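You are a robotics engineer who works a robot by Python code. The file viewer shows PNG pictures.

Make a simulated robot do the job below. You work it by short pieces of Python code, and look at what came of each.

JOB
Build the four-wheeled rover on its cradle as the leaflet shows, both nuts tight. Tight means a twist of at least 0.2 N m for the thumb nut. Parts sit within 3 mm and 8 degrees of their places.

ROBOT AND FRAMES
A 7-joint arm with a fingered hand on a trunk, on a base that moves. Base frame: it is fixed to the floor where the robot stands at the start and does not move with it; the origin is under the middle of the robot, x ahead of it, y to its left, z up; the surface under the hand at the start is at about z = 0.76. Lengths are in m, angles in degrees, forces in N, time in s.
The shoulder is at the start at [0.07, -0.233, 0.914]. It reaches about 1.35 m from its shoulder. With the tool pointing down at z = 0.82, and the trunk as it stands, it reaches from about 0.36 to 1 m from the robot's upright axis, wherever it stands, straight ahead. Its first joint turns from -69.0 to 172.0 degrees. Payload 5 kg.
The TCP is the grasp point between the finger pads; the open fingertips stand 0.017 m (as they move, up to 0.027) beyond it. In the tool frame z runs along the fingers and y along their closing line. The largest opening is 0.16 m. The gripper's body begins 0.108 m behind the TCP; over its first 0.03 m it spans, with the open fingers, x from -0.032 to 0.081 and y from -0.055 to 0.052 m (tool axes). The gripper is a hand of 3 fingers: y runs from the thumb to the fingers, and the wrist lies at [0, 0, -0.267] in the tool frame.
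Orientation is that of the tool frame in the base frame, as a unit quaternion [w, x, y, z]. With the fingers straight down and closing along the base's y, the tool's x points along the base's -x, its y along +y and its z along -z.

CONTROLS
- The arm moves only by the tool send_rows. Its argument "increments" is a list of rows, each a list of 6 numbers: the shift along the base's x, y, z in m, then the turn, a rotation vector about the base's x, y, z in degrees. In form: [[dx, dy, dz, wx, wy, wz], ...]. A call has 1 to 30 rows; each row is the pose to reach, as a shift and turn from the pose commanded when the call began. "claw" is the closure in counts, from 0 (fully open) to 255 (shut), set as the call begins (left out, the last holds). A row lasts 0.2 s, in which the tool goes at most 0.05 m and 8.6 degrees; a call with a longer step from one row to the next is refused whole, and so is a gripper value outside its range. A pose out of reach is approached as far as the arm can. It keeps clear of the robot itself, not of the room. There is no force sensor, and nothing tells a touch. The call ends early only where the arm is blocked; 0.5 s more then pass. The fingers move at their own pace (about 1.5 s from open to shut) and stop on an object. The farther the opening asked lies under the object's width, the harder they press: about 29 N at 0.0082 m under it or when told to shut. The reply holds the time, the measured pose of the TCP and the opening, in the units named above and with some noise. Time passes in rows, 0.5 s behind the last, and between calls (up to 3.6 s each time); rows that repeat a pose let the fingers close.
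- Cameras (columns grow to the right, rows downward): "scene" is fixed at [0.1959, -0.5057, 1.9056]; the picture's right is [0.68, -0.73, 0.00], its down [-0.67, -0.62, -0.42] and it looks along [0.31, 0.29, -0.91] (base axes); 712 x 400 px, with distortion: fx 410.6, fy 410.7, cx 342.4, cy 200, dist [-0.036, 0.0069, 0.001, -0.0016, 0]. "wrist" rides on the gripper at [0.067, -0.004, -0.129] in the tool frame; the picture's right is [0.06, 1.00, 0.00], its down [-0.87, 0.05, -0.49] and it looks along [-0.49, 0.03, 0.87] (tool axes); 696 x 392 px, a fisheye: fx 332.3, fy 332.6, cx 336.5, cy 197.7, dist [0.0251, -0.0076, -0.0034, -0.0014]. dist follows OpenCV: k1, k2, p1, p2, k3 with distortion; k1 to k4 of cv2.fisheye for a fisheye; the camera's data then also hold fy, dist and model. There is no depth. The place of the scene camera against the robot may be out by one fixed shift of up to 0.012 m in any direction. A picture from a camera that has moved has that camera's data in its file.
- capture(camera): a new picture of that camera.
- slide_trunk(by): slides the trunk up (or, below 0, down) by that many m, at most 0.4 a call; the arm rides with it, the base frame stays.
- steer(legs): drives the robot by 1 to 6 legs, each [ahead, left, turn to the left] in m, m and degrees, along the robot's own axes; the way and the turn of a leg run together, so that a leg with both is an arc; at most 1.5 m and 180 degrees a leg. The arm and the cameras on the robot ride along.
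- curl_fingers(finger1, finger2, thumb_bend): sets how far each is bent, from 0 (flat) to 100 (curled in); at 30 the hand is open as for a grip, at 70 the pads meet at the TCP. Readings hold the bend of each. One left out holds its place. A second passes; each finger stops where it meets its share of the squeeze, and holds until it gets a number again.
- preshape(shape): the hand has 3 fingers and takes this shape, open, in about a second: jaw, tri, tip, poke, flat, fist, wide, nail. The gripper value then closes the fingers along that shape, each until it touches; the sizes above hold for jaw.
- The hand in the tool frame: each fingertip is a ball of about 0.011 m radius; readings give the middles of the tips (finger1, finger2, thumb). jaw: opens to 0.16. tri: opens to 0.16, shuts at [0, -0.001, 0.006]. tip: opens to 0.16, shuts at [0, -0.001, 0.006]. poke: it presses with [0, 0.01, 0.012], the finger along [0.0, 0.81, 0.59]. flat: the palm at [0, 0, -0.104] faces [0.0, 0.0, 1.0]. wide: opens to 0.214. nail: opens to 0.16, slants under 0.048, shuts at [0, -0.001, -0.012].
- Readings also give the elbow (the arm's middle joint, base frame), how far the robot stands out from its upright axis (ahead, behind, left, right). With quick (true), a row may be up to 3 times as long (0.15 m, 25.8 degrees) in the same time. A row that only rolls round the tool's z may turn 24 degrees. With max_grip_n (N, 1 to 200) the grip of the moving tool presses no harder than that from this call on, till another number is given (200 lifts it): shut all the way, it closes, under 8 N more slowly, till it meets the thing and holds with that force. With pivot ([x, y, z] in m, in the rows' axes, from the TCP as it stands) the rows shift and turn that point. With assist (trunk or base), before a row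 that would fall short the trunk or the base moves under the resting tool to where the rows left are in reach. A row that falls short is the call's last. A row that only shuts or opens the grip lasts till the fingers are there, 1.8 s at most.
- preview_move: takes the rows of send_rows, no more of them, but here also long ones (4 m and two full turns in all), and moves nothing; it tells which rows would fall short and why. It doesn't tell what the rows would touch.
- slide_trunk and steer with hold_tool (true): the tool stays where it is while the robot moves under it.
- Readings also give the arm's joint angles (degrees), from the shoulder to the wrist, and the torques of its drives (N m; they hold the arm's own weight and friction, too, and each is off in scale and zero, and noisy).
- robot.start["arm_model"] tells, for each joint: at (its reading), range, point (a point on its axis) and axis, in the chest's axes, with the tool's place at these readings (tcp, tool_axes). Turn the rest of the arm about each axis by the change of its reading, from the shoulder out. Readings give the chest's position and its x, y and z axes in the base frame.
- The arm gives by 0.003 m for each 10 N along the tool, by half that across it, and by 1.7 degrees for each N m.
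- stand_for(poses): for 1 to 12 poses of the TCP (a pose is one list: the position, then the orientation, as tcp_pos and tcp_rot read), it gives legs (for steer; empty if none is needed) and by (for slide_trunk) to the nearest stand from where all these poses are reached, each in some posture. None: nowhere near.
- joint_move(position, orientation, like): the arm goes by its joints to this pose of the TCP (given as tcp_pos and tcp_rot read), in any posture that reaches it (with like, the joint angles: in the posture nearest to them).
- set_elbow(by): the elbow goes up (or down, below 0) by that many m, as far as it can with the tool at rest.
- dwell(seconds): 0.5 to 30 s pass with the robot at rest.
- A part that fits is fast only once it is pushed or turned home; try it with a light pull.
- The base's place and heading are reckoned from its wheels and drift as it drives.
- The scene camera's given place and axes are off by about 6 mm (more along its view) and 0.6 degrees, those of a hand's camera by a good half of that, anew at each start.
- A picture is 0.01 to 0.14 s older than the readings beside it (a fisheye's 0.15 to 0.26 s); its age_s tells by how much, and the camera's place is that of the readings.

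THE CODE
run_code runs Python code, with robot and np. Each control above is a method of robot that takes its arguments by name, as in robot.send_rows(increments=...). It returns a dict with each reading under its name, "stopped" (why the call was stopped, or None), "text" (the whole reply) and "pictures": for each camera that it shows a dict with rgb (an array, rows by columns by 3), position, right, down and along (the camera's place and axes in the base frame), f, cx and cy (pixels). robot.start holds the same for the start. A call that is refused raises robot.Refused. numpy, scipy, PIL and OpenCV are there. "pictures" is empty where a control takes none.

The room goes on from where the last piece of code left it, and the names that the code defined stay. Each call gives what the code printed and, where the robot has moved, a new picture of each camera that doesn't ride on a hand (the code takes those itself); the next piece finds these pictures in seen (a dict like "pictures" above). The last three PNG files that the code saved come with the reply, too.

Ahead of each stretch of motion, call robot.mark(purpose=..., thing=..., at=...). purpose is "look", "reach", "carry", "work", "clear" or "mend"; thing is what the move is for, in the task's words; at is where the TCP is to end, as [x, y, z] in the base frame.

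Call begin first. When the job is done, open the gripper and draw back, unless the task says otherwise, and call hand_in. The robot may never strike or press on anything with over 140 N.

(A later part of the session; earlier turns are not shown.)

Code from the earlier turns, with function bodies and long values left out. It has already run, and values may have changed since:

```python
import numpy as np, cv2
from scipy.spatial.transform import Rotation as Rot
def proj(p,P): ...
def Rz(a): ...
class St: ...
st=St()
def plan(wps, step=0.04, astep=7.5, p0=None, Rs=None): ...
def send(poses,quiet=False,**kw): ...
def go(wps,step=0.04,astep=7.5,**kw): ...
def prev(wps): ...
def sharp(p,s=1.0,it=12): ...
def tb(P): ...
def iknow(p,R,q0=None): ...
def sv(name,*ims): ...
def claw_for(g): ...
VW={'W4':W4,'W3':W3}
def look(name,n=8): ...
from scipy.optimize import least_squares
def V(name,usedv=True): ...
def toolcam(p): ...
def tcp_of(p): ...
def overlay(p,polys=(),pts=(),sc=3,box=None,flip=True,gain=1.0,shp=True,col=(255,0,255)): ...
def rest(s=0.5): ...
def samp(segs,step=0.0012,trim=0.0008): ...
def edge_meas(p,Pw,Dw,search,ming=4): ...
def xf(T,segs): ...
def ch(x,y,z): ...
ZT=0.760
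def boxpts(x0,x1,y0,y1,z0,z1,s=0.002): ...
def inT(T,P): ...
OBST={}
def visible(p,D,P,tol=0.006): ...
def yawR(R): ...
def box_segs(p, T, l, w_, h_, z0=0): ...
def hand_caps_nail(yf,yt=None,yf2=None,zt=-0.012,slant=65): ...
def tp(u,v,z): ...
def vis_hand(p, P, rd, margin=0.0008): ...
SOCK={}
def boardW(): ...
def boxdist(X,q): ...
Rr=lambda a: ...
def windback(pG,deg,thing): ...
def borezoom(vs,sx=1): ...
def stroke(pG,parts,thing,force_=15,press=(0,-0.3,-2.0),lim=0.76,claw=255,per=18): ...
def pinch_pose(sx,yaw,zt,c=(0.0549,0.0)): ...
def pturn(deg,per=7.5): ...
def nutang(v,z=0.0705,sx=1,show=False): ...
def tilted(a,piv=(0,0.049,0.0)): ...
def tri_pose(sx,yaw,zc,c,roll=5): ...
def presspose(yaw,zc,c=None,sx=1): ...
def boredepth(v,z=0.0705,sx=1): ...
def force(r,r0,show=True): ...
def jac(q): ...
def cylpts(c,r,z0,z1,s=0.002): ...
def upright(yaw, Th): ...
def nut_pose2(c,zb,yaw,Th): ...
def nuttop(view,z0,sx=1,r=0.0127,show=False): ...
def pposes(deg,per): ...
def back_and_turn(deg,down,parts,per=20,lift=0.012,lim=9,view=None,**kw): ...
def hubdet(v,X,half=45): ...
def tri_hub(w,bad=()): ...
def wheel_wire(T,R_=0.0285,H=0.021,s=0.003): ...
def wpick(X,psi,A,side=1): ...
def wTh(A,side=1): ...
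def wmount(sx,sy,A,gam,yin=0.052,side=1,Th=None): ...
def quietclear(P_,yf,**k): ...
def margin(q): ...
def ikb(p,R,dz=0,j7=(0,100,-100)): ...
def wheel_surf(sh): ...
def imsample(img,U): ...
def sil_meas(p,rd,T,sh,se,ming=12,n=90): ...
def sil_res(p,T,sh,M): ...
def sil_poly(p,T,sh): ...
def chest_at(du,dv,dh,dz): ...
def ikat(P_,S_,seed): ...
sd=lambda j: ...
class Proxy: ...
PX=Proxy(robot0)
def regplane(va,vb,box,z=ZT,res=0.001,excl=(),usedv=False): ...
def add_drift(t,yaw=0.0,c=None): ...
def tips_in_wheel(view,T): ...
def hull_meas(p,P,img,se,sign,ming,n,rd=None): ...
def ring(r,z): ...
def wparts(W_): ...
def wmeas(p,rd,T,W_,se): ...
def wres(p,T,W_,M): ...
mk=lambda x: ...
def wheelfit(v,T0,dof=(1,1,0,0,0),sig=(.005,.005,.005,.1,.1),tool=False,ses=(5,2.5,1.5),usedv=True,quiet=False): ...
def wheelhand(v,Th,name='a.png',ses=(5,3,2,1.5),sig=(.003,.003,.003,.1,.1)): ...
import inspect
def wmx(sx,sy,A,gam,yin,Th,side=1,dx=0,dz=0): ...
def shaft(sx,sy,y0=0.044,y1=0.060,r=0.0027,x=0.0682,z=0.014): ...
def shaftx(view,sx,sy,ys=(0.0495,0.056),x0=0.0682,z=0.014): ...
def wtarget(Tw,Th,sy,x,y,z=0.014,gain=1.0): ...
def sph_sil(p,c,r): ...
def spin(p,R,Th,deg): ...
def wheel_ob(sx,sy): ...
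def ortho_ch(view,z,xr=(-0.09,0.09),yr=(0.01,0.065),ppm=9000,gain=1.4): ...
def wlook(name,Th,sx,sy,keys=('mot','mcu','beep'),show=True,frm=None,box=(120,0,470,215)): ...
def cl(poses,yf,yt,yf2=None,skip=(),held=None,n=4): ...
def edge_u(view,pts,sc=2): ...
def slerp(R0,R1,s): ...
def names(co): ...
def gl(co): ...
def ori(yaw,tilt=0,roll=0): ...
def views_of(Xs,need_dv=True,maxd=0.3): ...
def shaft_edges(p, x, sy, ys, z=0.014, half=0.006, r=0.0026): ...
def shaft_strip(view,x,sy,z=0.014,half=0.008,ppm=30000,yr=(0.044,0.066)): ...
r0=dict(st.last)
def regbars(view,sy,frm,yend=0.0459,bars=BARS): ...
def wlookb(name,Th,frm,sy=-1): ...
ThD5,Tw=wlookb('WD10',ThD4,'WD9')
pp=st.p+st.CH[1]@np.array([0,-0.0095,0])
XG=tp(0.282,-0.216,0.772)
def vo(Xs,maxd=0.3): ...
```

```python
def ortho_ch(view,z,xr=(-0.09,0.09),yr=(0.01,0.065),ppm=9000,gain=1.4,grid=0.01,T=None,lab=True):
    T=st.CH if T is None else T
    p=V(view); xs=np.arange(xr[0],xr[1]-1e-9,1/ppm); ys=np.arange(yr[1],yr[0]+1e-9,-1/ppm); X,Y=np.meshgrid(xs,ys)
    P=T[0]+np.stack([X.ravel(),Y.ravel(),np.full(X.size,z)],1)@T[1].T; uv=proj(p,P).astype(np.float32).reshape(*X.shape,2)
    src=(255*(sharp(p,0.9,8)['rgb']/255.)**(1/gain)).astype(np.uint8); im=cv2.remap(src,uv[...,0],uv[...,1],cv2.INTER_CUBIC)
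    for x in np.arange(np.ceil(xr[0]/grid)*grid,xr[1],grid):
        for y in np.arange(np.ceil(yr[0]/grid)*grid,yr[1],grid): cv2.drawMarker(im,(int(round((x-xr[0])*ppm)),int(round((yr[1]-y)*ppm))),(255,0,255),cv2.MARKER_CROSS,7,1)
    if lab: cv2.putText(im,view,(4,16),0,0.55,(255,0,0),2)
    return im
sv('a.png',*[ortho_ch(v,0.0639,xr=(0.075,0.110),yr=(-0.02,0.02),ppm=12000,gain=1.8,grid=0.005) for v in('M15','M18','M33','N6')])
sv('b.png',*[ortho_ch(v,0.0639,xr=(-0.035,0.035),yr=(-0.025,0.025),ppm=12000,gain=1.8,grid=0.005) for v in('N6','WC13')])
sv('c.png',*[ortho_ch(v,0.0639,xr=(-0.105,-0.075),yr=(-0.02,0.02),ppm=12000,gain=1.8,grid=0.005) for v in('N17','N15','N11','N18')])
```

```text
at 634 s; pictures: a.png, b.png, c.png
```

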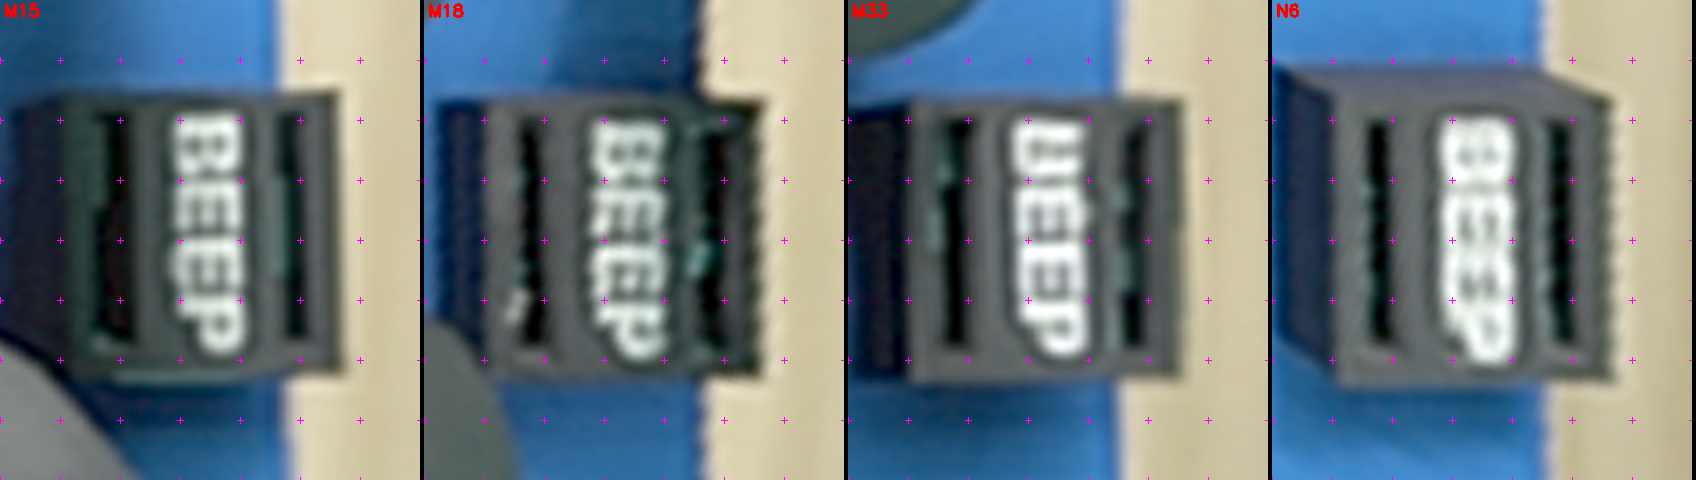

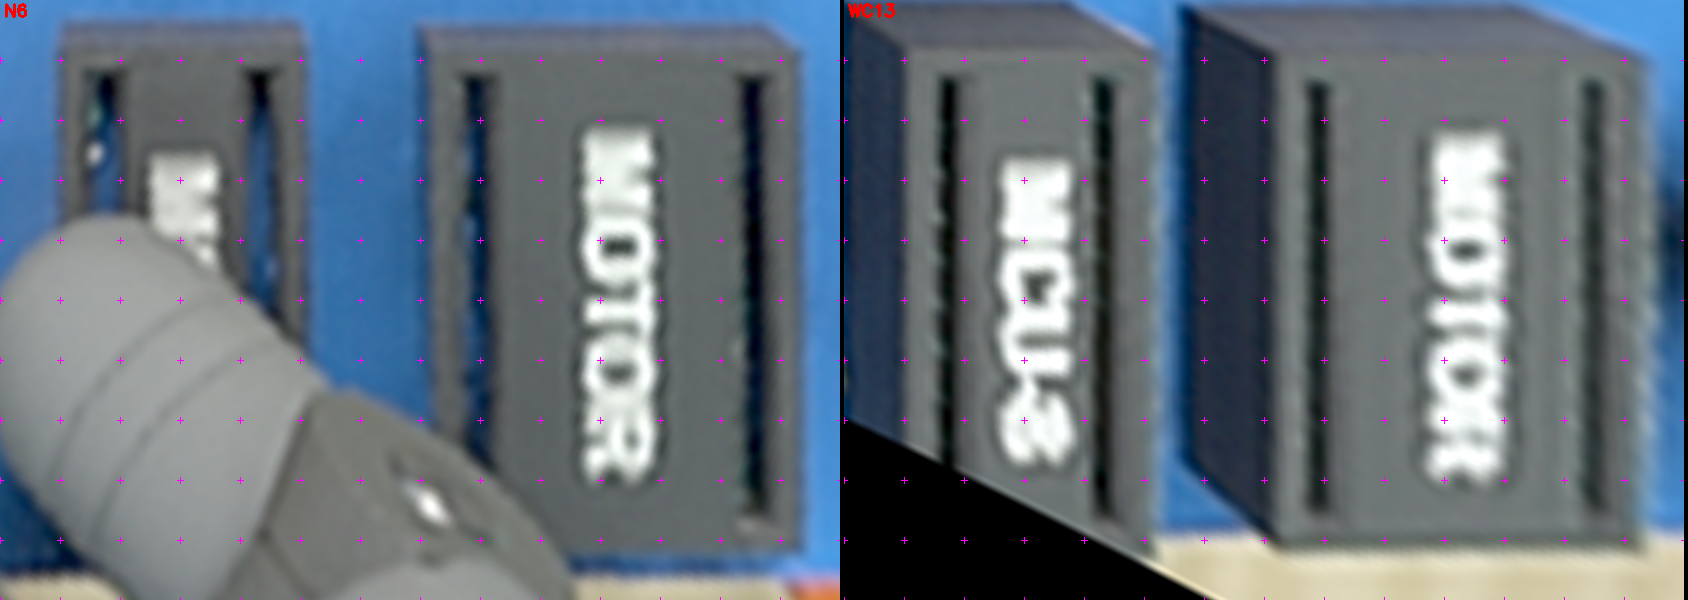

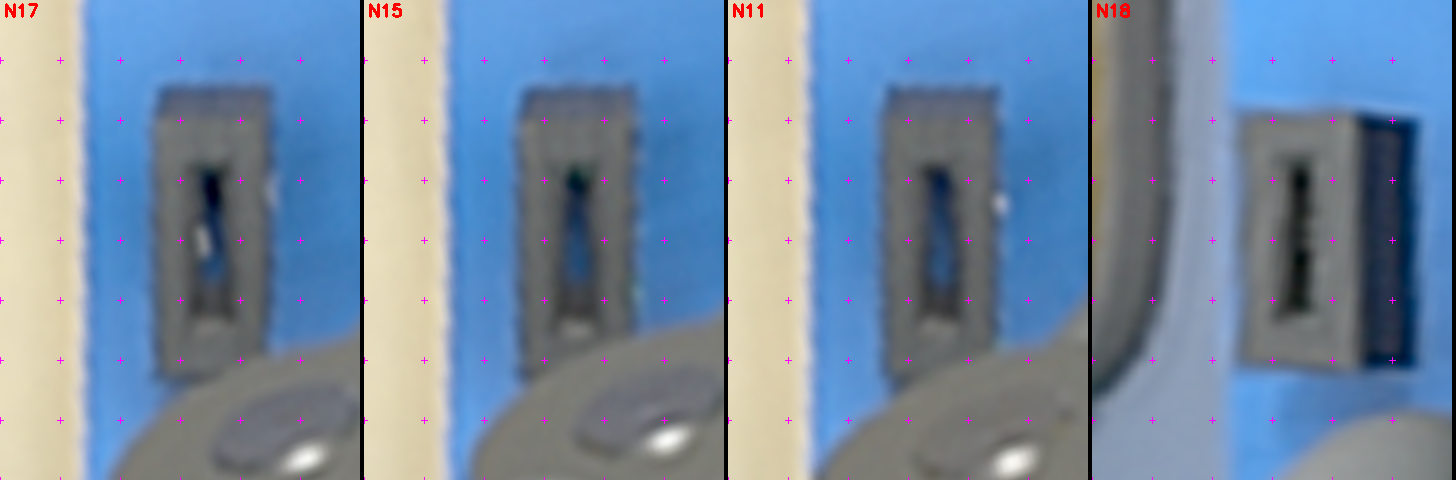

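```python
def crop(view,X,half=0.022,size=420,gain=1.3,polys=(),pts=()):
    p=V(view); uv=proj(p,X); d=np.linalg.norm(X-p['position']); hp=half/d*p['f']; sc=size/(2*hp)
    im=overlay(p,polys,pts,sc=sc,box=(uv[0]-hp,uv[1]-hp,uv[0]+hp,uv[1]+hp),gain=gain)
    cv2.putText(im,view,(4,16),0,0.55,(255,0,0),2); return im
print([(d,k,c_) for d,k,c_ in views_of(np.array([XG,XG+[0.001,0,0]]),need_dv=False,maxd=0.32)])
sv('a.png',*[crop(v,XG) for v in('P2','P5','WB1','WD6')])
sv('b.png',*[crop(v,XG) for v in('WB2','WD7','P3','P4')])
```

```text
[(0.118, 'WB1', [-70.0, -87.0, 86.0]), (0.142, 'WB2', [-50.0, -86.0, 111.0]), (0.144, 'WB3', [-52.0, -78.0, 111.0]), (0.147, 'WB4', [-46.0, -65.0, 111.0]), (0.148, 'WB6', [-51.0, -67.0, 113.0]), (0.149, 'WB5', [-51.0, -64.0, 113.0]), (0.187, 'WD10', [-120.0, -114.0, 148.0]), (0.187, 'WD9', [-120.0, -119.0, 148.0]), (0.188, 'WD6', [-123.0, -117.0, 148.0]), (0.188, 'WD6c', [-122.0, -117.0, 148.0]), (0.19, 'WD11', [-119.0, -119.0, 152.0]), (0.192, 'WD7', [-122.0, -116.0, 153.0]), (0.193, 'WD8', [-123.0, -110.0, 154.0]), (0.211, 'A5', [52.0, -5.0, 116.0]), (0.212, 'A4', [53.0, -4.0, 116.0]), (0.214, 'A6', [53.0, -4.0, 120.0]), (0.221, 'A7', [60.0, 2.0, 119.0]), (0.225, 'E6', [-66.0, -9.0, 172.0]), (0.226, 'E7', [-67.0, -8.0, 172.0]), (0.226, 'E8', [-67.0, -8.0, 173.0]), (0.229, 'A16', [-25.0, -29.0, 182.0]), (0.231, 'A14', [-54.0, -6.0, 177.0]), (0.231, 'D4', [59.0, -108.0, 169.0]), (0.231, 'E5', [-68.0, -8.0, 178.0]), (0.235, 'A13', [-55.0, -10.0, 183.0]), (0.241, 'A12', [-25.0, 28.0, 165.0]), (0.243, 'K8', [-67.0, -8.0, 192.0]), (0.246, 'K7', [-68.0, -9.0, 195.0]), (0.248, 'A15', [-55.0, -7.0, 196.0]), (0.251, 'A8', [63.0, -2.0, 161.0]), (0.254, 'K6', [-67.0, -8.0, 204.0]), (0.257, 'A2c', [146.0, -47.0, 113.0]), (0.258, 'A11', [-28.0, 30.0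, 186.0]), (0.258, 'A2b', [146.0, -46.0, 114.0]), (0.258, 'A2d', [145.0, -46.0, 113.0]), (0.261, 'K5', [-67.0, -8.0, 211.0]), (0.262, 'H6', [-58.0, 69.0, 163.0]), (0.262, 'H7', [-58.0, 69.0, 163.0]), (0.263, 'K4', [-67.0, -7.0, 214.0]), (0.267, 'N20', [10.0, -31.0, 216.0]), (0.27, 'N8', [-4.0, -50.0, 229.0]), (0.271, 'A10', [-64.0, 29.0, 204.0]), (0.274, 'N18', [15.0, -4.0, 212.0]), (0.275, 'M18', [-4.0, 7.0, 214.0]), (0.275, 'N19', [16.0, -3.0, 213.0]), (0.277, 'M17', [-3.0, 12.0, 214.0]), (0.277, 'M23', [-15.0, 15.0, 215.0]), (0.279, 'J7', [-92.0, 58.0, 191.0]), (0.282, 'M36', [-8.0, 21.0, 216.0]), (0.288, 'H5', [-59.0, 69.0, 197.0]), (0.289, 'M24', [-6.0, 37.0, 215.0]), (0.291, 'M4', [84.0, -59.0, 220.0]), (0.297, 'H4', [-59.0, 70.0, 208.0]), (0.3, 'M37', [11.0, 49.0, 216.0]), (0.301, 'P4', [-209.0, 149.0, 0.0]), (0.302, 'F3', [153.0, 50.0, 114.0]), (0.303, 'F2', [153.0, 50.0, 115.0]), (0.303, 'P3', [-209.0, 151.0, 2.0]), (0.304, 'M25', [12.0, 57.0, 214.0]), (0.304, 'M38', [5.0, 50.0, 222.0]), (0.306, 'M26', [100.0, -52.0, 226.0]), (0.307, 'F4', [153.0, 49.0, 124.0]), (0.31, 'N4', [-9.0, 72.0, 218.0]), (0.311, 'P5', [-206.0, 155.0, 40.0]), (0.312, 'F1', [155.0, 49.0, 132.0]), (0.314, 'P2', [-227.0, 149.0, 27.0])]
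at 634 s; pictures: a.png, b.png
```

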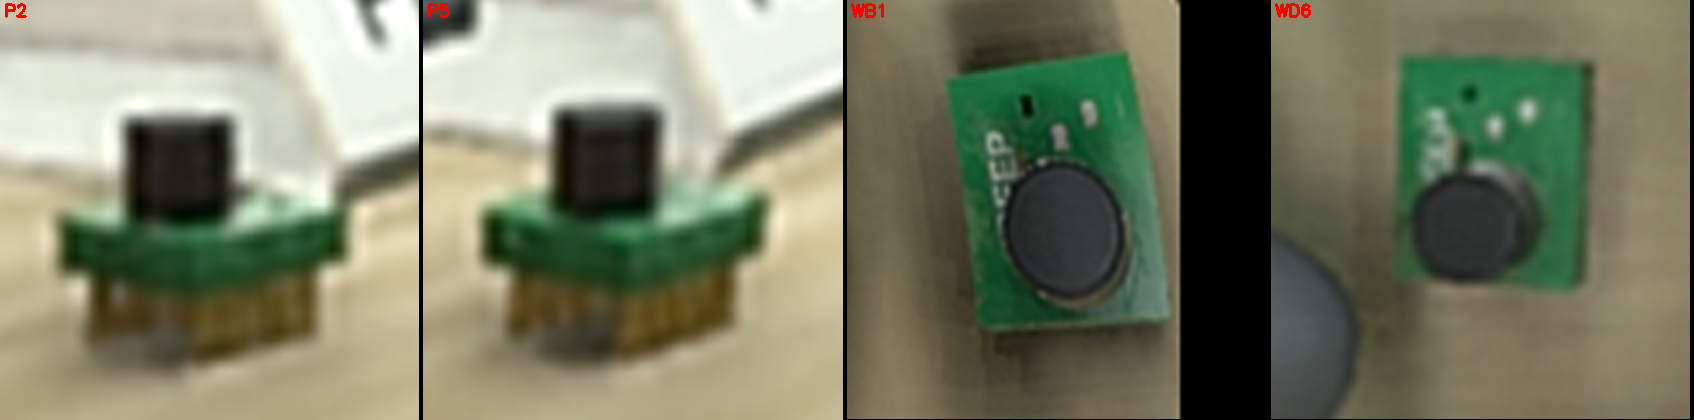

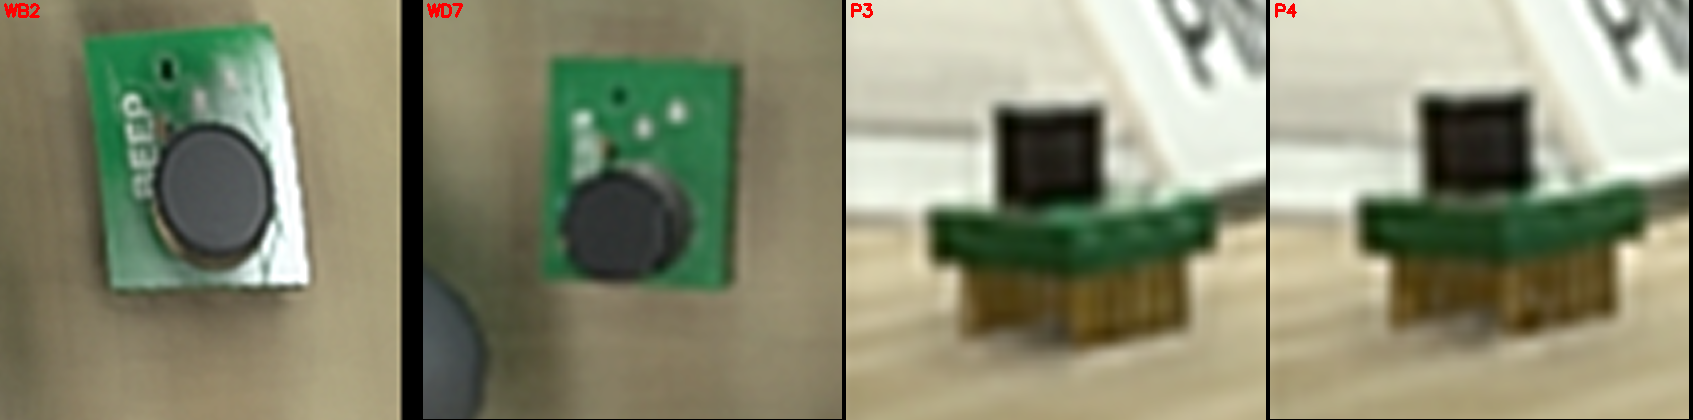

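```python
XN=tp(0.245,-0.607,0.77)
print(views_of(np.array([XN,XN+[0.001,0,0]]),need_dv=False,maxd=0.4))
sv('a.png',*[crop(v,XN,half=0.035,size=560) for v in('WD1','WD5','H1')])
```

```text
[(0.239, 'WD2', [-123.0, -731.0, 30.0]), (0.274, 'WD5', [-186.0, -739.0, 77.0]), (0.278, 'WD1', [-167.0, -761.0, 43.0]), (0.309, 'H3', [-116.0, -230.0, 120.0]), (0.312, 'H1', [-119.0, -235.0, 132.0])]
at 634 s; pictures: a.png
```

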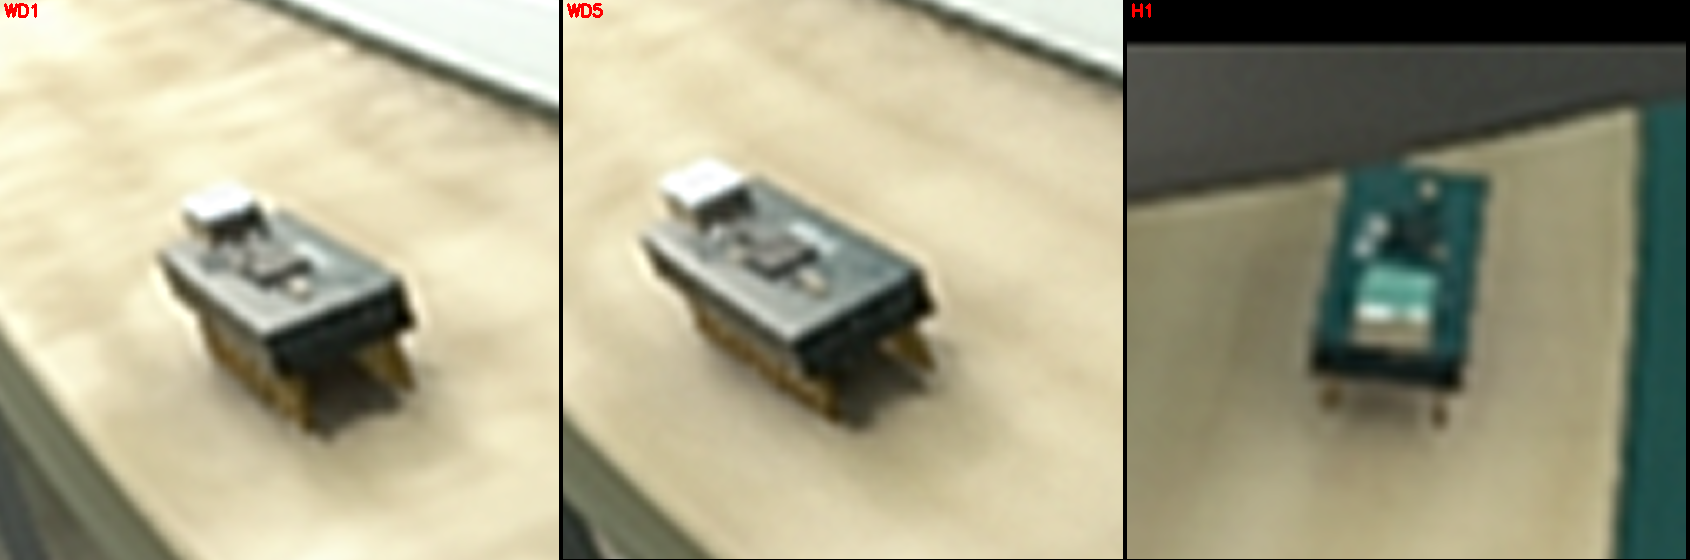

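```python
def mod_segs(p,T,d,pins=True,vert=True):
    W_,L_,Hp,Ts,pit,Lp=d[:6]
    sg=box_segs(p,T,W_,L_,Ts,z0=Hp)
    if not vert: sg=[s for s in sg if abs(s[0][2]-s[1][2])<1e-9]
    c=T[1].T@(p['position']-T[0])
    if pins:
        for sx in(-1,1):
            x=sx*pit/2
            # tip line of a row, seen only if the ray clears the slab
            for a,b in(([x,-Lp/2,0],[x,Lp/2,0]),([x,-Lp/2,0],[x,-Lp/2,Hp]),([x,Lp/2,0],[x,Lp/2,Hp])):
                P=np.linspace(a,b,max(8,int(np.linalg.norm(np.subtract(a,b))/0.0008))); ok=np.ones(len(P),bool)
                for zz in(Hp,Hp+Ts):
                    Q=P+(c-P)*((zz-P[:,2])/(c[2]-P[:,2]))[:,None]; ok&=~((abs(Q[:,0])<W_/2+.0006)&(abs(Q[:,1])<L_/2+.0006))
                if sx*c[0]<-pit/2:
                    Q=P+(c-P)*((-x-P[:,0])/(c[0]-P[:,0]))[:,None]; ok&=~((abs(Q[:,1])<Lp/2+.0006)&(Q[:,2]<Hp))
                if ok.sum()>=4: sg.append(P[ok])
    return sg
def mod_joint(views,T,d,dsig,off=0.002,ses=(4,2.5,1.5),free_z=False,pins=True,extra_occ=None):
    ps=[V(v) for v in views]; d0=np.array(d,float); n=len(ps); x=np.zeros(3+len(d0)+3*n); sg=np.r_[.006,.006,.15,dsig,[off]*(3*n)]
    def un(x,i): return (T[0]+[x[0],x[1],0]+x[3+len(d0)+3*i:][:3],Rz(np.degrees(x[2]))@T[1]),d0+x[3:3+len(d0)]
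    for se in ses:
        M=[]
        for i,p in enumerate(ps):
            Ti,di=un(x,i); P,Dd,I=samp(mod_segs(p,Ti,di,pins),0.001)
            # express the points through the sizes
            W_,L_,Hp,Ts,pit,Lp=di[:6]; slab=P[:,2]>=Hp-1e-7
            C=np.zeros((len(P),3,len(d0)))
            C[slab,0,0]=P[slab,0]/W_; C[slab,1,1]=P[slab,1]/L_; C[slab,2,2]=1; C[slab,2,3]=(P[slab,2]-Hp)/Ts
            C[~slab,0,4]=P[~slab,0]/pit; C[~slab,1,5]=P[~slab,1]/Lp; C[~slab,2,2]=P[~slab,2]/Hp
            Pw=inT(Ti,P); m,nn,ok=edge_meas(p,Pw,Dd@Ti[1].T,se,ming=8); ok&=vis_hand(p,Pw,VW[views[i]]['rd'],0.001)
            M.append((C[ok],m[ok],nn[ok]))
        def res(x):
            r=[]
            for i,p in enumerate(ps):
                Ti,di=un(x,i); C,m,nn=M[i]; e=((proj(p,inT(Ti,C@di)).reshape(-1,2)-m)*nn).sum(1)/(0.35*max(1,se/2)); r.append(0.6*np.sign(e)*np.sqrt(np.log1p(e*e)))
            return np.r_[np.concatenate(r),x/sg]
        s=least_squares(res,x,x_scale=sg); x=s.x
    sd=np.sqrt(np.diag(np.linalg.inv(s.jac.T@s.jac)))
    print(' dims',np.round(un(x,0)[1]*1000,1),'sd',np.round(sd[3:3+len(d0)]*1000,2),'offs',np.round(x[3+len(d0):].reshape(-1,3)*1000,1).tolist())
    Tm=(T[0]+[x[0],x[1],0],Rz(np.degrees(x[2]))@T[1]); print(' at',np.round(tb(Tm[0]),4),'yaw',round(np.degrees(np.arctan2(Tm[1][1,0],Tm[1][0,0]))-12.57,1))
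    return Tm,un(x,0)[1],[un(x,i)[0] for i in range(n)]
def modcrop(v,T,d,half=0.022,size=420,pins=True): return crop(v,T[0]+T[1]@[0,0,0.008],half,size,polys=xf(T,[np.array(s) for s in mod_segs(V(v),T,d,pins)]))
TG=(tp(0.282,-0.216,ZT),Rz(12.57)); dG=[.019,.024,.0075,.0055,.015,.018]
sv('a.png',*[modcrop(v,TG,dG) for v in('P3','P5','WB1','WD6')])
TN=(tp(0.245,-0.607,ZT),Rz(12.57)); dN=[.018,.042,.0075,.0055,.013,.036]
sv('b.png',*[modcrop(v,TN,dN,half=0.035,size=560) for v in('WD1','WD5','H1')])
```

```text
at 634 s; pictures: a.png, b.png
```

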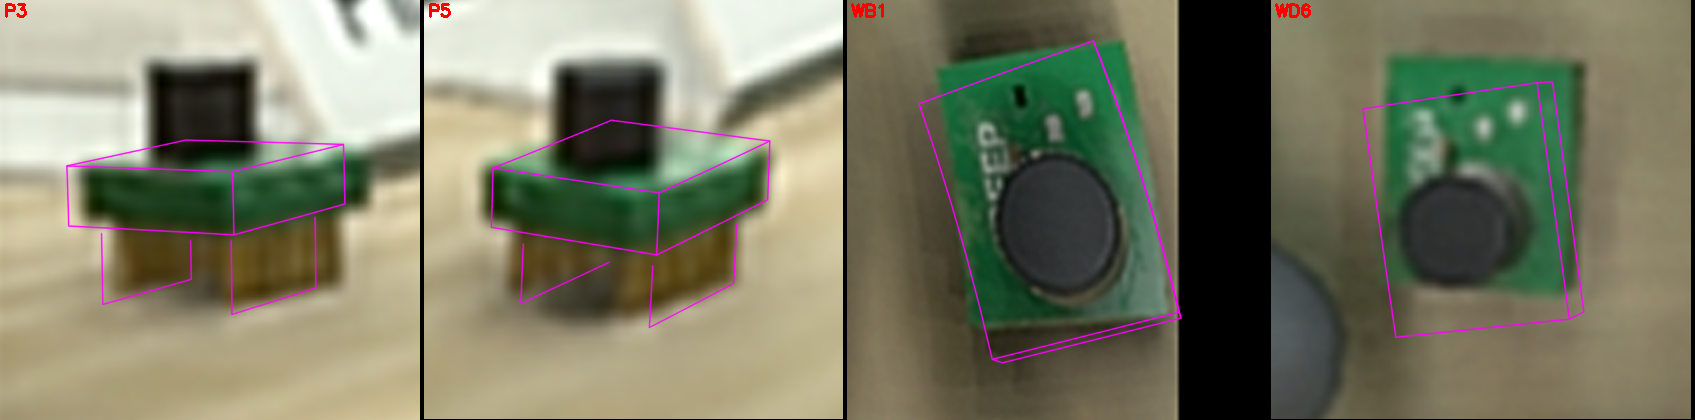

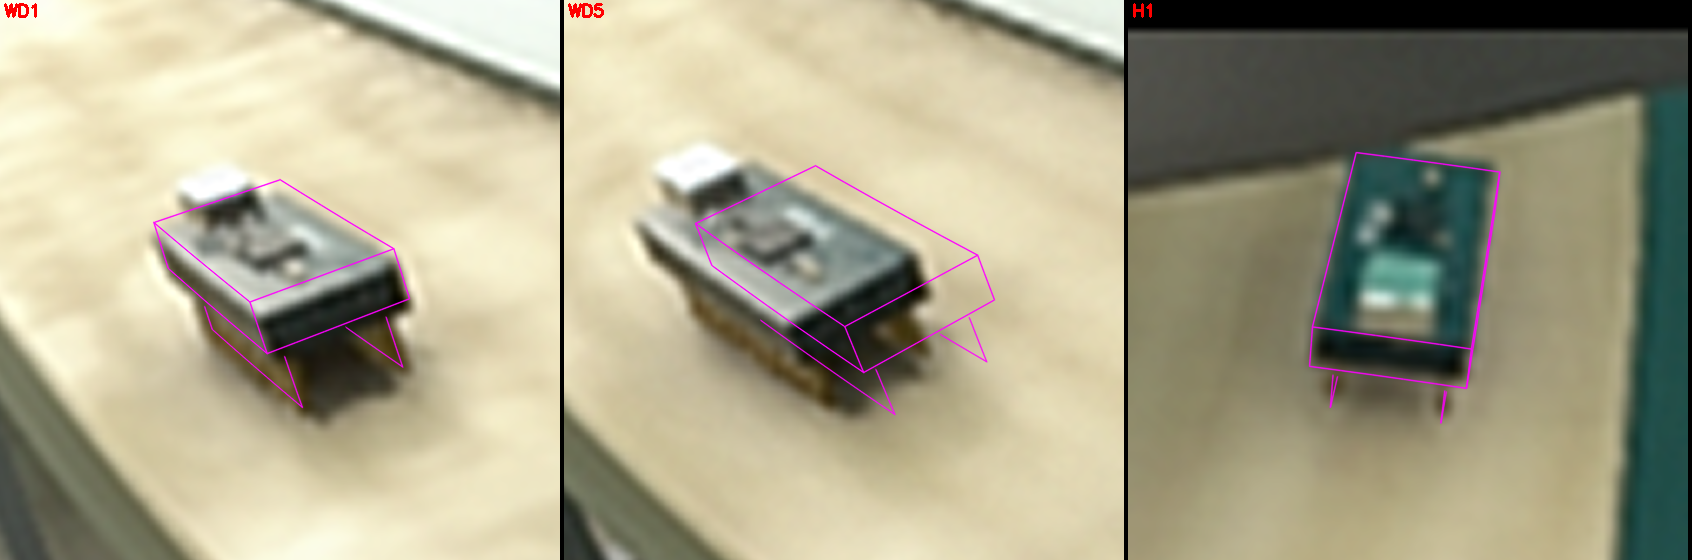

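```python
TG=(tp(0.2815,-0.2175,ZT),Rz(12.57-10))
vs=('P2','P3','P4','P5','WB1','WB2','WD6','WD7')
TG,dG,TGs=mod_joint(vs,TG,dG,[.001,.001,.001,.001,.0004,.0015],ses=(6,4,2.5,1.5,1.2))
sv('a.png',*[modcrop(v,TGs[vs.index(v)],dG) for v in('P3','P5','WB1','WD6')])
vs2=('WD1','H1','H3')
TN,dN,TNs=mod_joint(vs2,TN,[.018,.042,dG[2],dG[3],.013,.036],[.001,.0015,.0005,.0005,.0004,.0015],ses=(3,2,1.5,1.2))
sv('b.png',*[modcrop(v,TNs[i],dN,half=0.035,size=560) for i,v in enumerate(vs2)])
```

```text
dims [19.5 23.5  7.2  5.  14.8 19.1] sd [0.11 0.12 0.07 0.07 0.2  0.31] offs [[1.9, 1.1, -1.1], [0.1, -0.4, -0.0], [0.4, -1.8, 0.8], [2.3, 0.6, -0.5], [-1.1, 1.5, 0.7], [0.2, 0.7, 3.3], [-1.6, -1.0, 1.4], [-2.1, -0.8, -0.2]]
 at [ 0.282  -0.2191  0.76  ] yaw -10.2
 dims [17.8 43.3  8.5  5.1 13.6 37.4] sd [0.1  0.41 0.18 0.12 0.18 1.08] offs [[-0.6, -2.7, -0.4], [0.9, -0.7, -2.1], [-0.3, 3.1, -2.2]]
 at [ 0.2448 -0.6098  0.76  ] yaw 0.8
at 634 s; pictures: a.png, b.png
```

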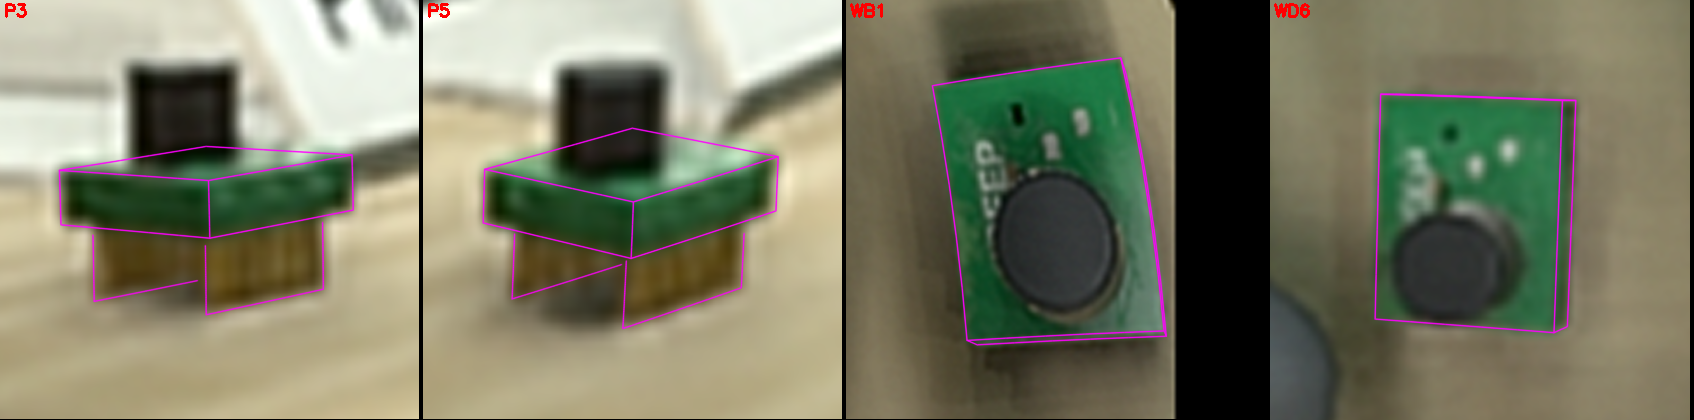

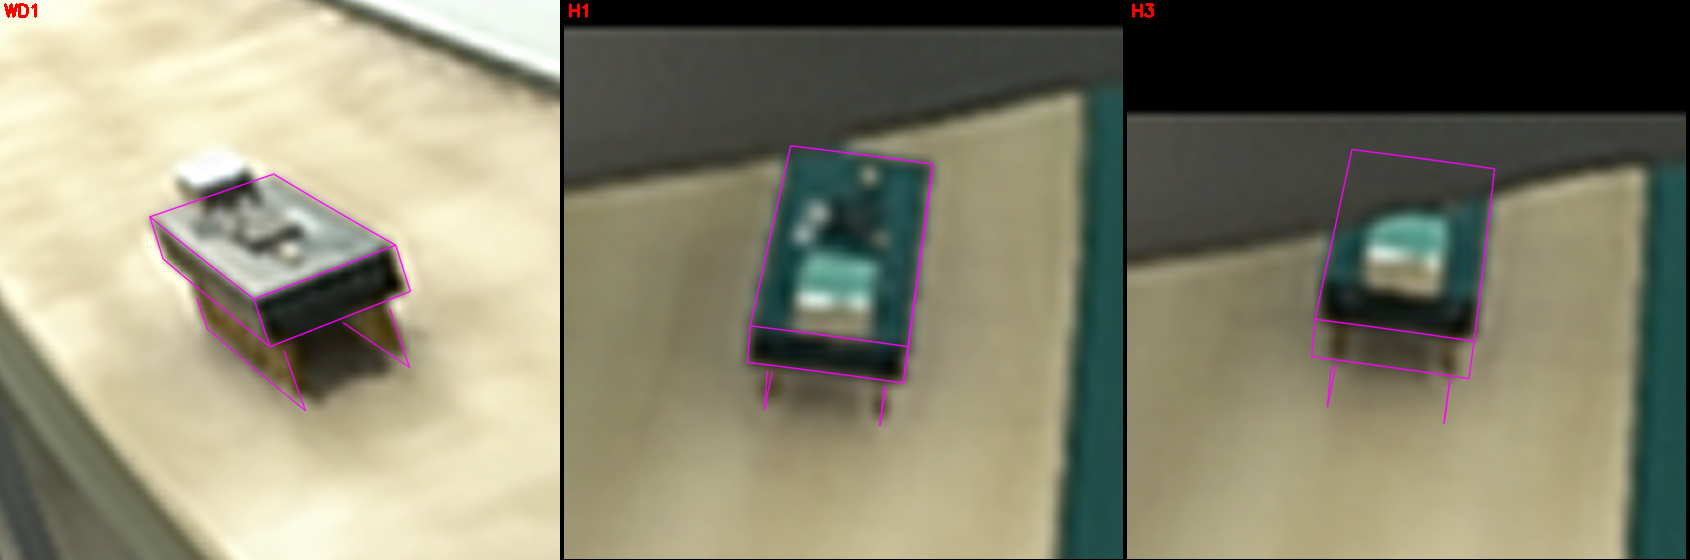

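```python
dG=np.array([.0193,.0233,.007,.005,.015,.0185]); dN=np.array([.0175,.043,.007,.005,.013,.037])
OBST['green']=inT(TG,np.r_[boxpts(-.0097,.0097,-.0117,.0117,0,.012,0.002) if False else np.array([[x,y,z] for x in np.linspace(-.0097,.0097,8) for y in np.linspace(-.0117,.0117,9) for z in(0.001,.007,.012)]),np.array([[.0057*np.cos(a),.0045+.0057*np.sin(a),z] for a in np.linspace(0,6.28,16) for z in(.016,.022)])])
ZG=0.0172   # TCP height over the pin tips: finger bottoms 0.5 mm over the table
def modgrip(T,yc=0.0011,rot=0):
    R_=T[1]@Rz(rot)@np.diag([-1.,1.,-1.]); return T[0]+T[1][:,2]*ZG-R_[:,1]*yc,R_
pk,Rk=modgrip(TN); Rs=st.R.copy(); zt=Rs[:,2]
ph=pk+[0,0,0.024]
w1=[(st.p-0.025*zt+[0,0,0.004],Rs,0.015),(tp(0.245,-0.27,0.875),slerp(Rs,Rk,0.15)),(tp(0.235,-0.43,0.875),slerp(Rs,Rk,0.65)),(ph+[0,0,0.035],Rk),(ph,Rk,0.02)]
P_=plan(w1,0.048,8.4); print(cl(P_,0.0425,0.044,n=5),len(P_)); prev(w1+[(pk,Rk)]); print(iknow(pk,Rk))
```

```text
[('wFR', 5.6, 'f1tip'), ('nano', 16.1, 'f1tip'), ('barN', 22.6, 'f1tip'), ('table', 24.7, 'f1tip'), ('motNR', 24.9, 'f1tip')] 18
every row is in reach
fingertips at the last pose, as now bent (base frame): [[0.341, -0.522, 0.769], [0.373, -0.528, 0.772], [0.372, -0.589, 0.771]]
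(array([ 66.,  86., -94.,  85., -62.,   1.,  -1.]), np.True_, np.float64(0.121))
at 634 s; pictures: scene
```

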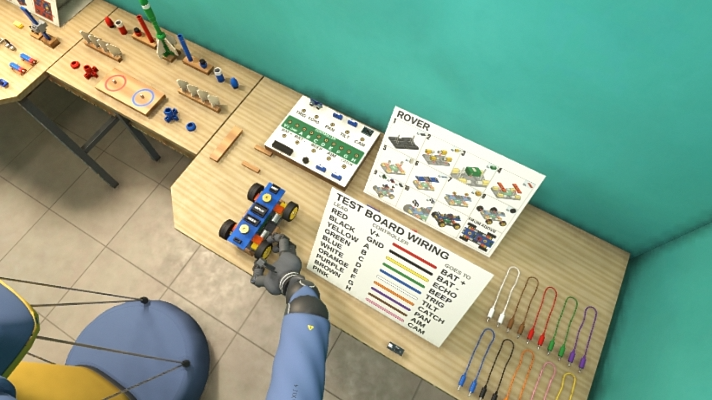

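```python
PX.mark(purpose='clear',thing='wheel on the right front shaft',at=w1[0][0].tolist())
send([(st.p+st.CH[1]@np.array([0,0.0008,-0.0005]),st.R.copy())]*2,claw=claw_for(0.064),quiet=True)
go(w1[:2],step=0.048,astep=8.4,quiet=True)
PX.mark(purpose='reach',thing='Nano (MCU module)',at=ph.tolist())
go(w1[2:],step=0.048,astep=8.4,claw=claw_for(0.051)); rest(); look('Q1'); print(st.last['joint angles'],st.last['fingertips'])
sv('a.png',overlay(V('Q1'),xf(TN,[np.array(s) for s in mod_segs(V('Q1'),TN,dN)]),sc=2,gain=1.3))
```

```text
t 640.1 tcp [0.3591, -0.5515, 0.8] err mm [-0.7 -0.4 -1.2] deg [-0.3  0.3  0.2] gap 0.0506 stopped None
[60.6, 87.7, -84.9, 86.9, -65.8, -0.4, -1.5] [[0.0148, 0.0361, 0.0068], [-0.0148, 0.0364, 0.0057], [0.0, -0.0371, 0.0055]]
at 641 s; pictures: scene, a.png
```

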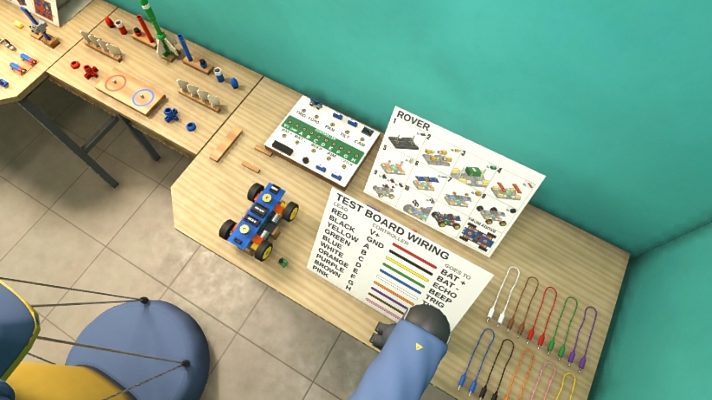

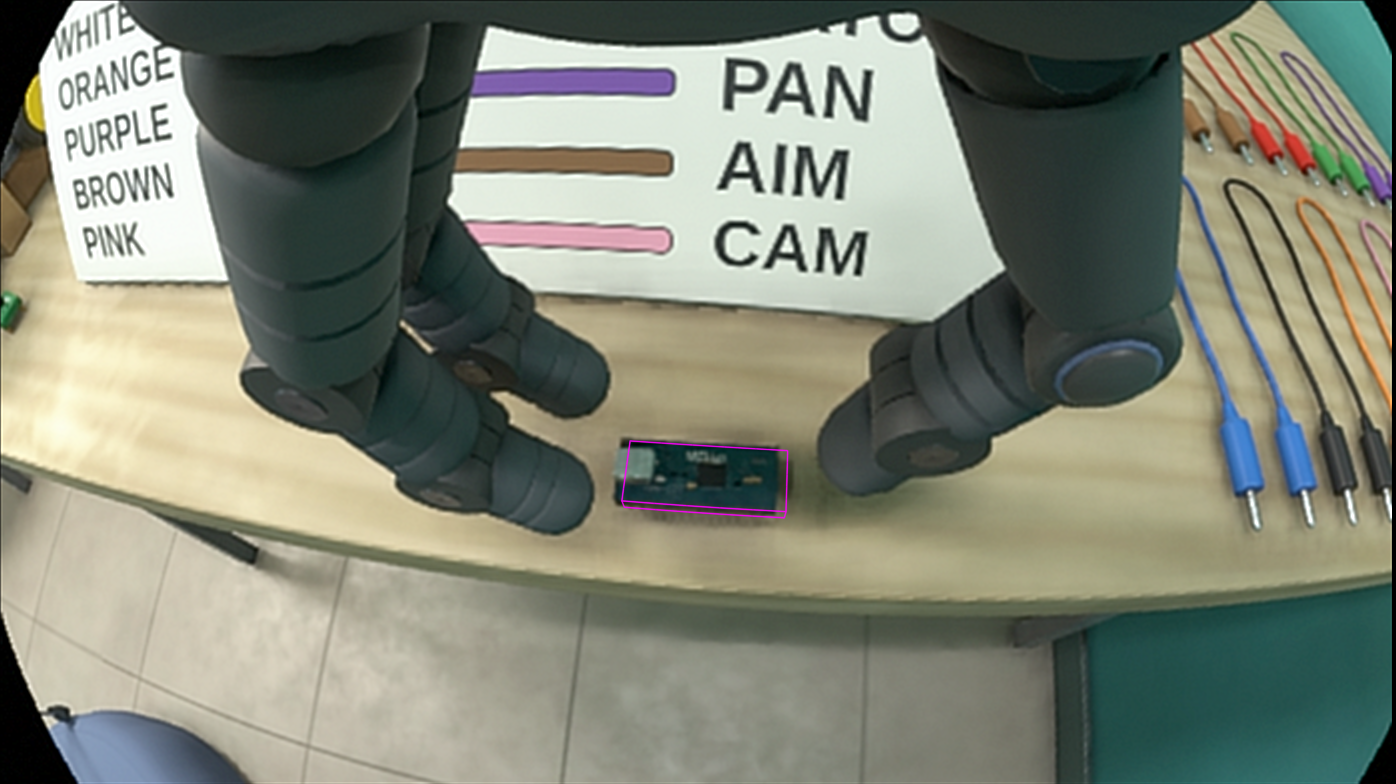

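```python
def modfit(v,T,d,dof=(1,1,0,0,0,1),sig=(.004,.004,.002,.05,.05,.1),ses=(5,3,2,1.5),tool=False,pins=False,fitdims=False,quiet=False,hide=None):
    p=toolcam(VW[v]) if tool else V(v); idx=np.where(dof)[0]; sg=np.r_[np.array(sig)[idx],[.001,.001] if fitdims else []]; x=np.zeros(len(sg)); d=np.array(d,float)
    cz=np.array([0,0,d[2]+d[3]])
    def TT(x):
        e=np.zeros(6); e[idx]=x[:len(idx)]; Q=T[1]@Rot.from_rotvec(e[3:]).as_matrix(); return (T[0]+T[1]@(cz+e[:3])-Q@cz,Q)
    def SC(x): return np.array([1+x[-2]/d[0],1+x[-1]/d[1],1]) if fitdims else np.ones(3)
    pv_=V(v); t_,R_=tcp_of(pv_)
    for se in ses:
        Ti=TT(x); P,Dd,I=samp(mod_segs(p,Ti,d,pins,vert=False),0.0008); Pw=inT(Ti,P*SC(x))
        m,nn,ok=edge_meas(p,Pw,Dd@Ti[1].T,se,ming=6); ok&=vis_hand(pv_,inT((t_,R_),Pw) if tool else Pw,VW[v]['rd'],0.0003)
        if hide is not None: ok&=visible(p,inT(Ti,hide),Pw,tol=0.0012) if False else ~hidden_by(p,Ti,hide,P)
        def res(x):
            e=((proj(p,inT(TT(x),P[ok]*SC(x))).reshape(-1,2)-m[ok])*nn[ok]).sum(1)/(0.35*max(1,se/2)); return np.r_[0.6*np.sign(e)*np.sqrt(np.log1p(e*e)),x/sg]
        s=least_squares(res,x,x_scale=sg); x=s.x
    e=((proj(p,inT(TT(x),P*SC(x))).reshape(-1,2)-m)*nn).sum(1); st.mp=m[ok]
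    if not quiet: print(' mod',v,'n',ok.sum(),'/',len(ok),'d',np.round(x*1000,1),'sd',np.round(np.sqrt(np.diag(np.linalg.inv(s.jac.T@s.jac)))*1000,2),'edges',[round(float(np.median(e[ok&(I==k)])),2) if (ok&(I==k)).any() else None for k in range(I.max()+1)])
    return TT(x)
def hidden_by(p,T,boxes,P):
    c=T[1].T@(p['position']-T[0]); h=np.zeros(len(P),bool)
    for (x0,x1,y0,y1,z0,z1) in boxes:
        for s in np.linspace(0.0005,0.12,60):
            Q=P+(c-P)*s; h|=(Q[:,0]>x0-.0007)&(Q[:,0]<x1+.0007)&(Q[:,1]>y0-.0007)&(Q[:,1]<y1+.0007)&(Q[:,2]>z0)&(Q[:,2]<z1+.0007)
    return h
hN=[(-.0042,.0042,.012,.0225,.012,.0165)]
TN1=modfit('Q1',TN,dN,fitdims=True,hide=hN,ses=(7,5,3,2,1.5)); print(np.round(tb(TN1[0]),4),yawR(TN1[1]) if False else np.degrees(np.arctan2(TN1[1][1,0],TN1[1][0,0]))-12.57)
sv('a.png',crop('Q1',TN1[0]+[0,0,.01],0.03,1100,gain=1.8),); sv('b.png',crop('Q1',TN1[0]+[0,0,.01],0.03,1100,gain=1.8,polys=xf(TN1,[np.array(s) for s in mod_segs(V('Q1'),TN1,dN)]),pts=st.mp[::2]))
```

```text
mod Q1 n 117 / 201 d [-0.3 -1.6  7.2  2.1  0.1] sd [0.04 0.51 3.33 0.08 0.99] edges [-0.05, None, None, -0.0, -0.03]
[ 0.2446 -0.6115  0.76  ] 1.1625573645381344
at 641 s; pictures: a.png, b.png
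```

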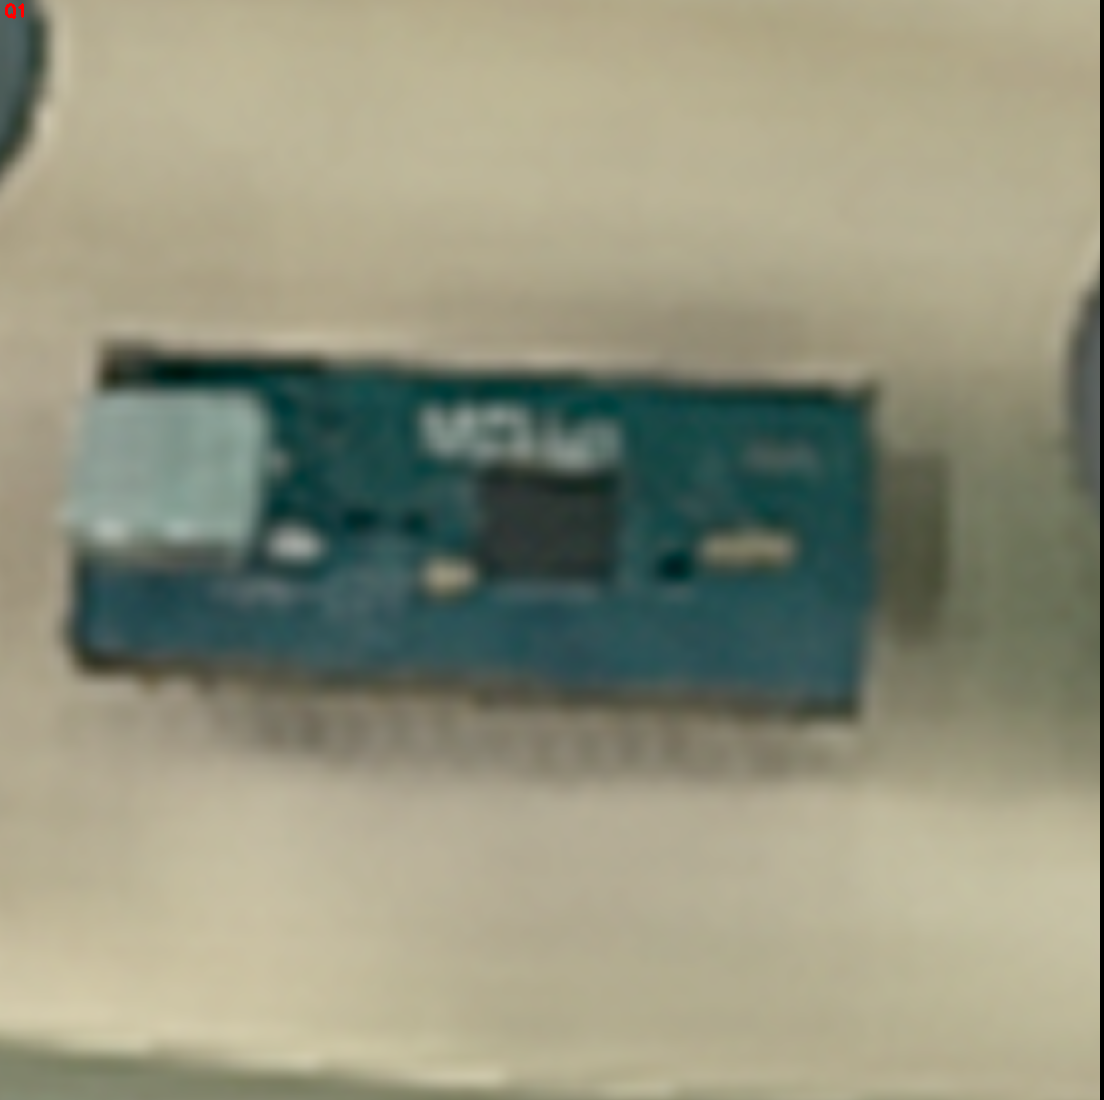

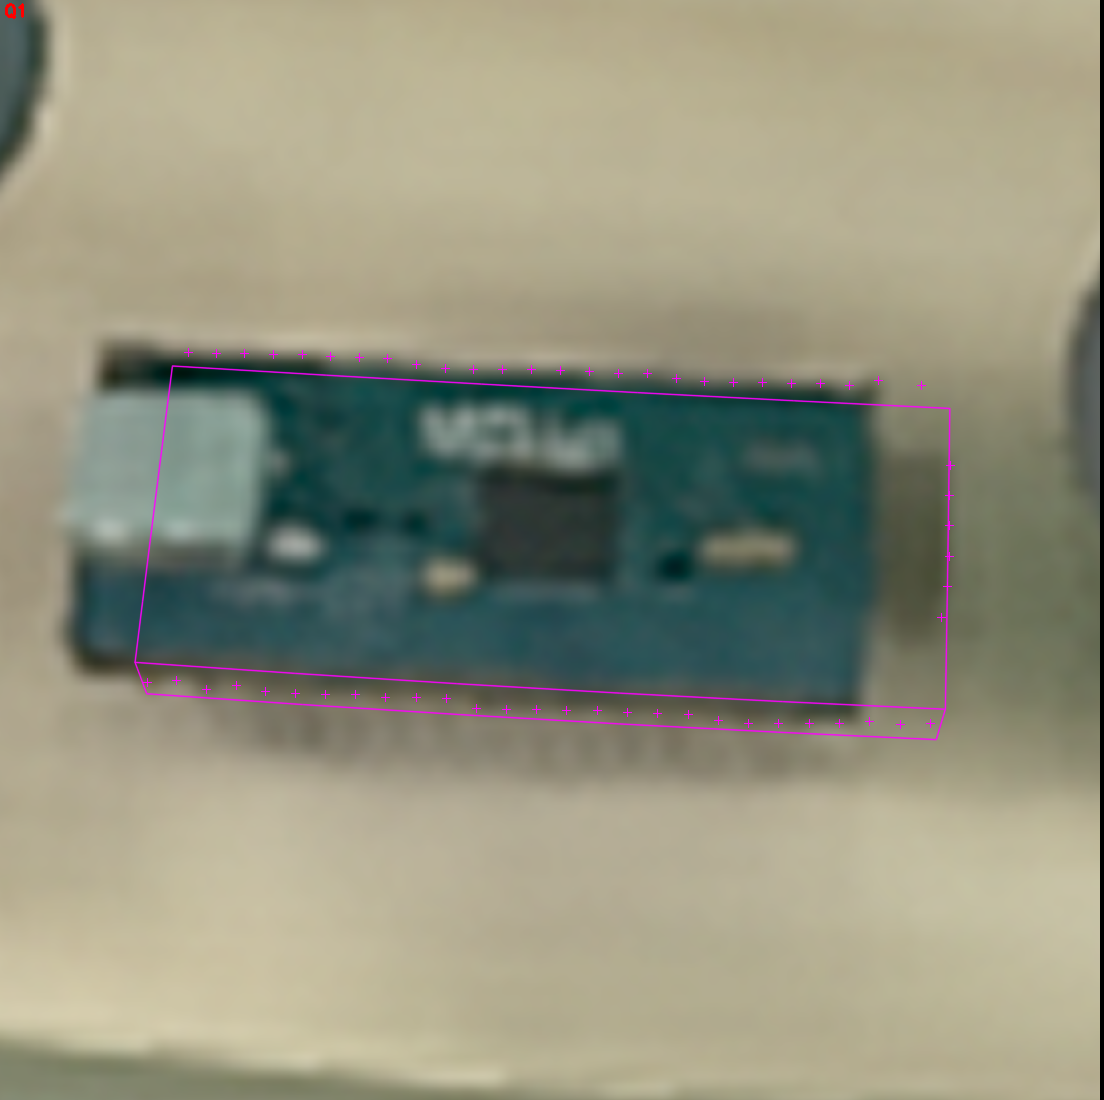

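```python
dN=np.array([.018,.0425,.007,.005,.013,.037])
T_=(TN1[0]+TN1[1]@[0.0005,0.0042,0],TN1[1])
TN1=modfit('Q1',T_,dN,fitdims=True,hide=hN,ses=(2,1.5,1.2)); print(np.round(tb(TN1[0]),4),np.degrees(np.arctan2(TN1[1][1,0],TN1[1][0,0]))-12.57)
sv('b.png',crop('Q1',TN1[0]+[0,0,.01],0.028,1000,gain=1.8,polys=xf(TN1,[np.array(s) for s in mod_segs(V('Q1'),TN1,dN)]),pts=st.mp[::2])[250:780])
```

```text
mod Q1 n 152 / 203 d [ 0.4 -0.2 -3.1 -0.1  0.5] sd [0.04 0.08 2.96 0.07 0.16] edges [-0.02, -0.02, -0.09, 0.13, -0.0]
[ 0.2452 -0.6074  0.76  ] 0.9835042771302831
at 641 s; pictures: b.png
```

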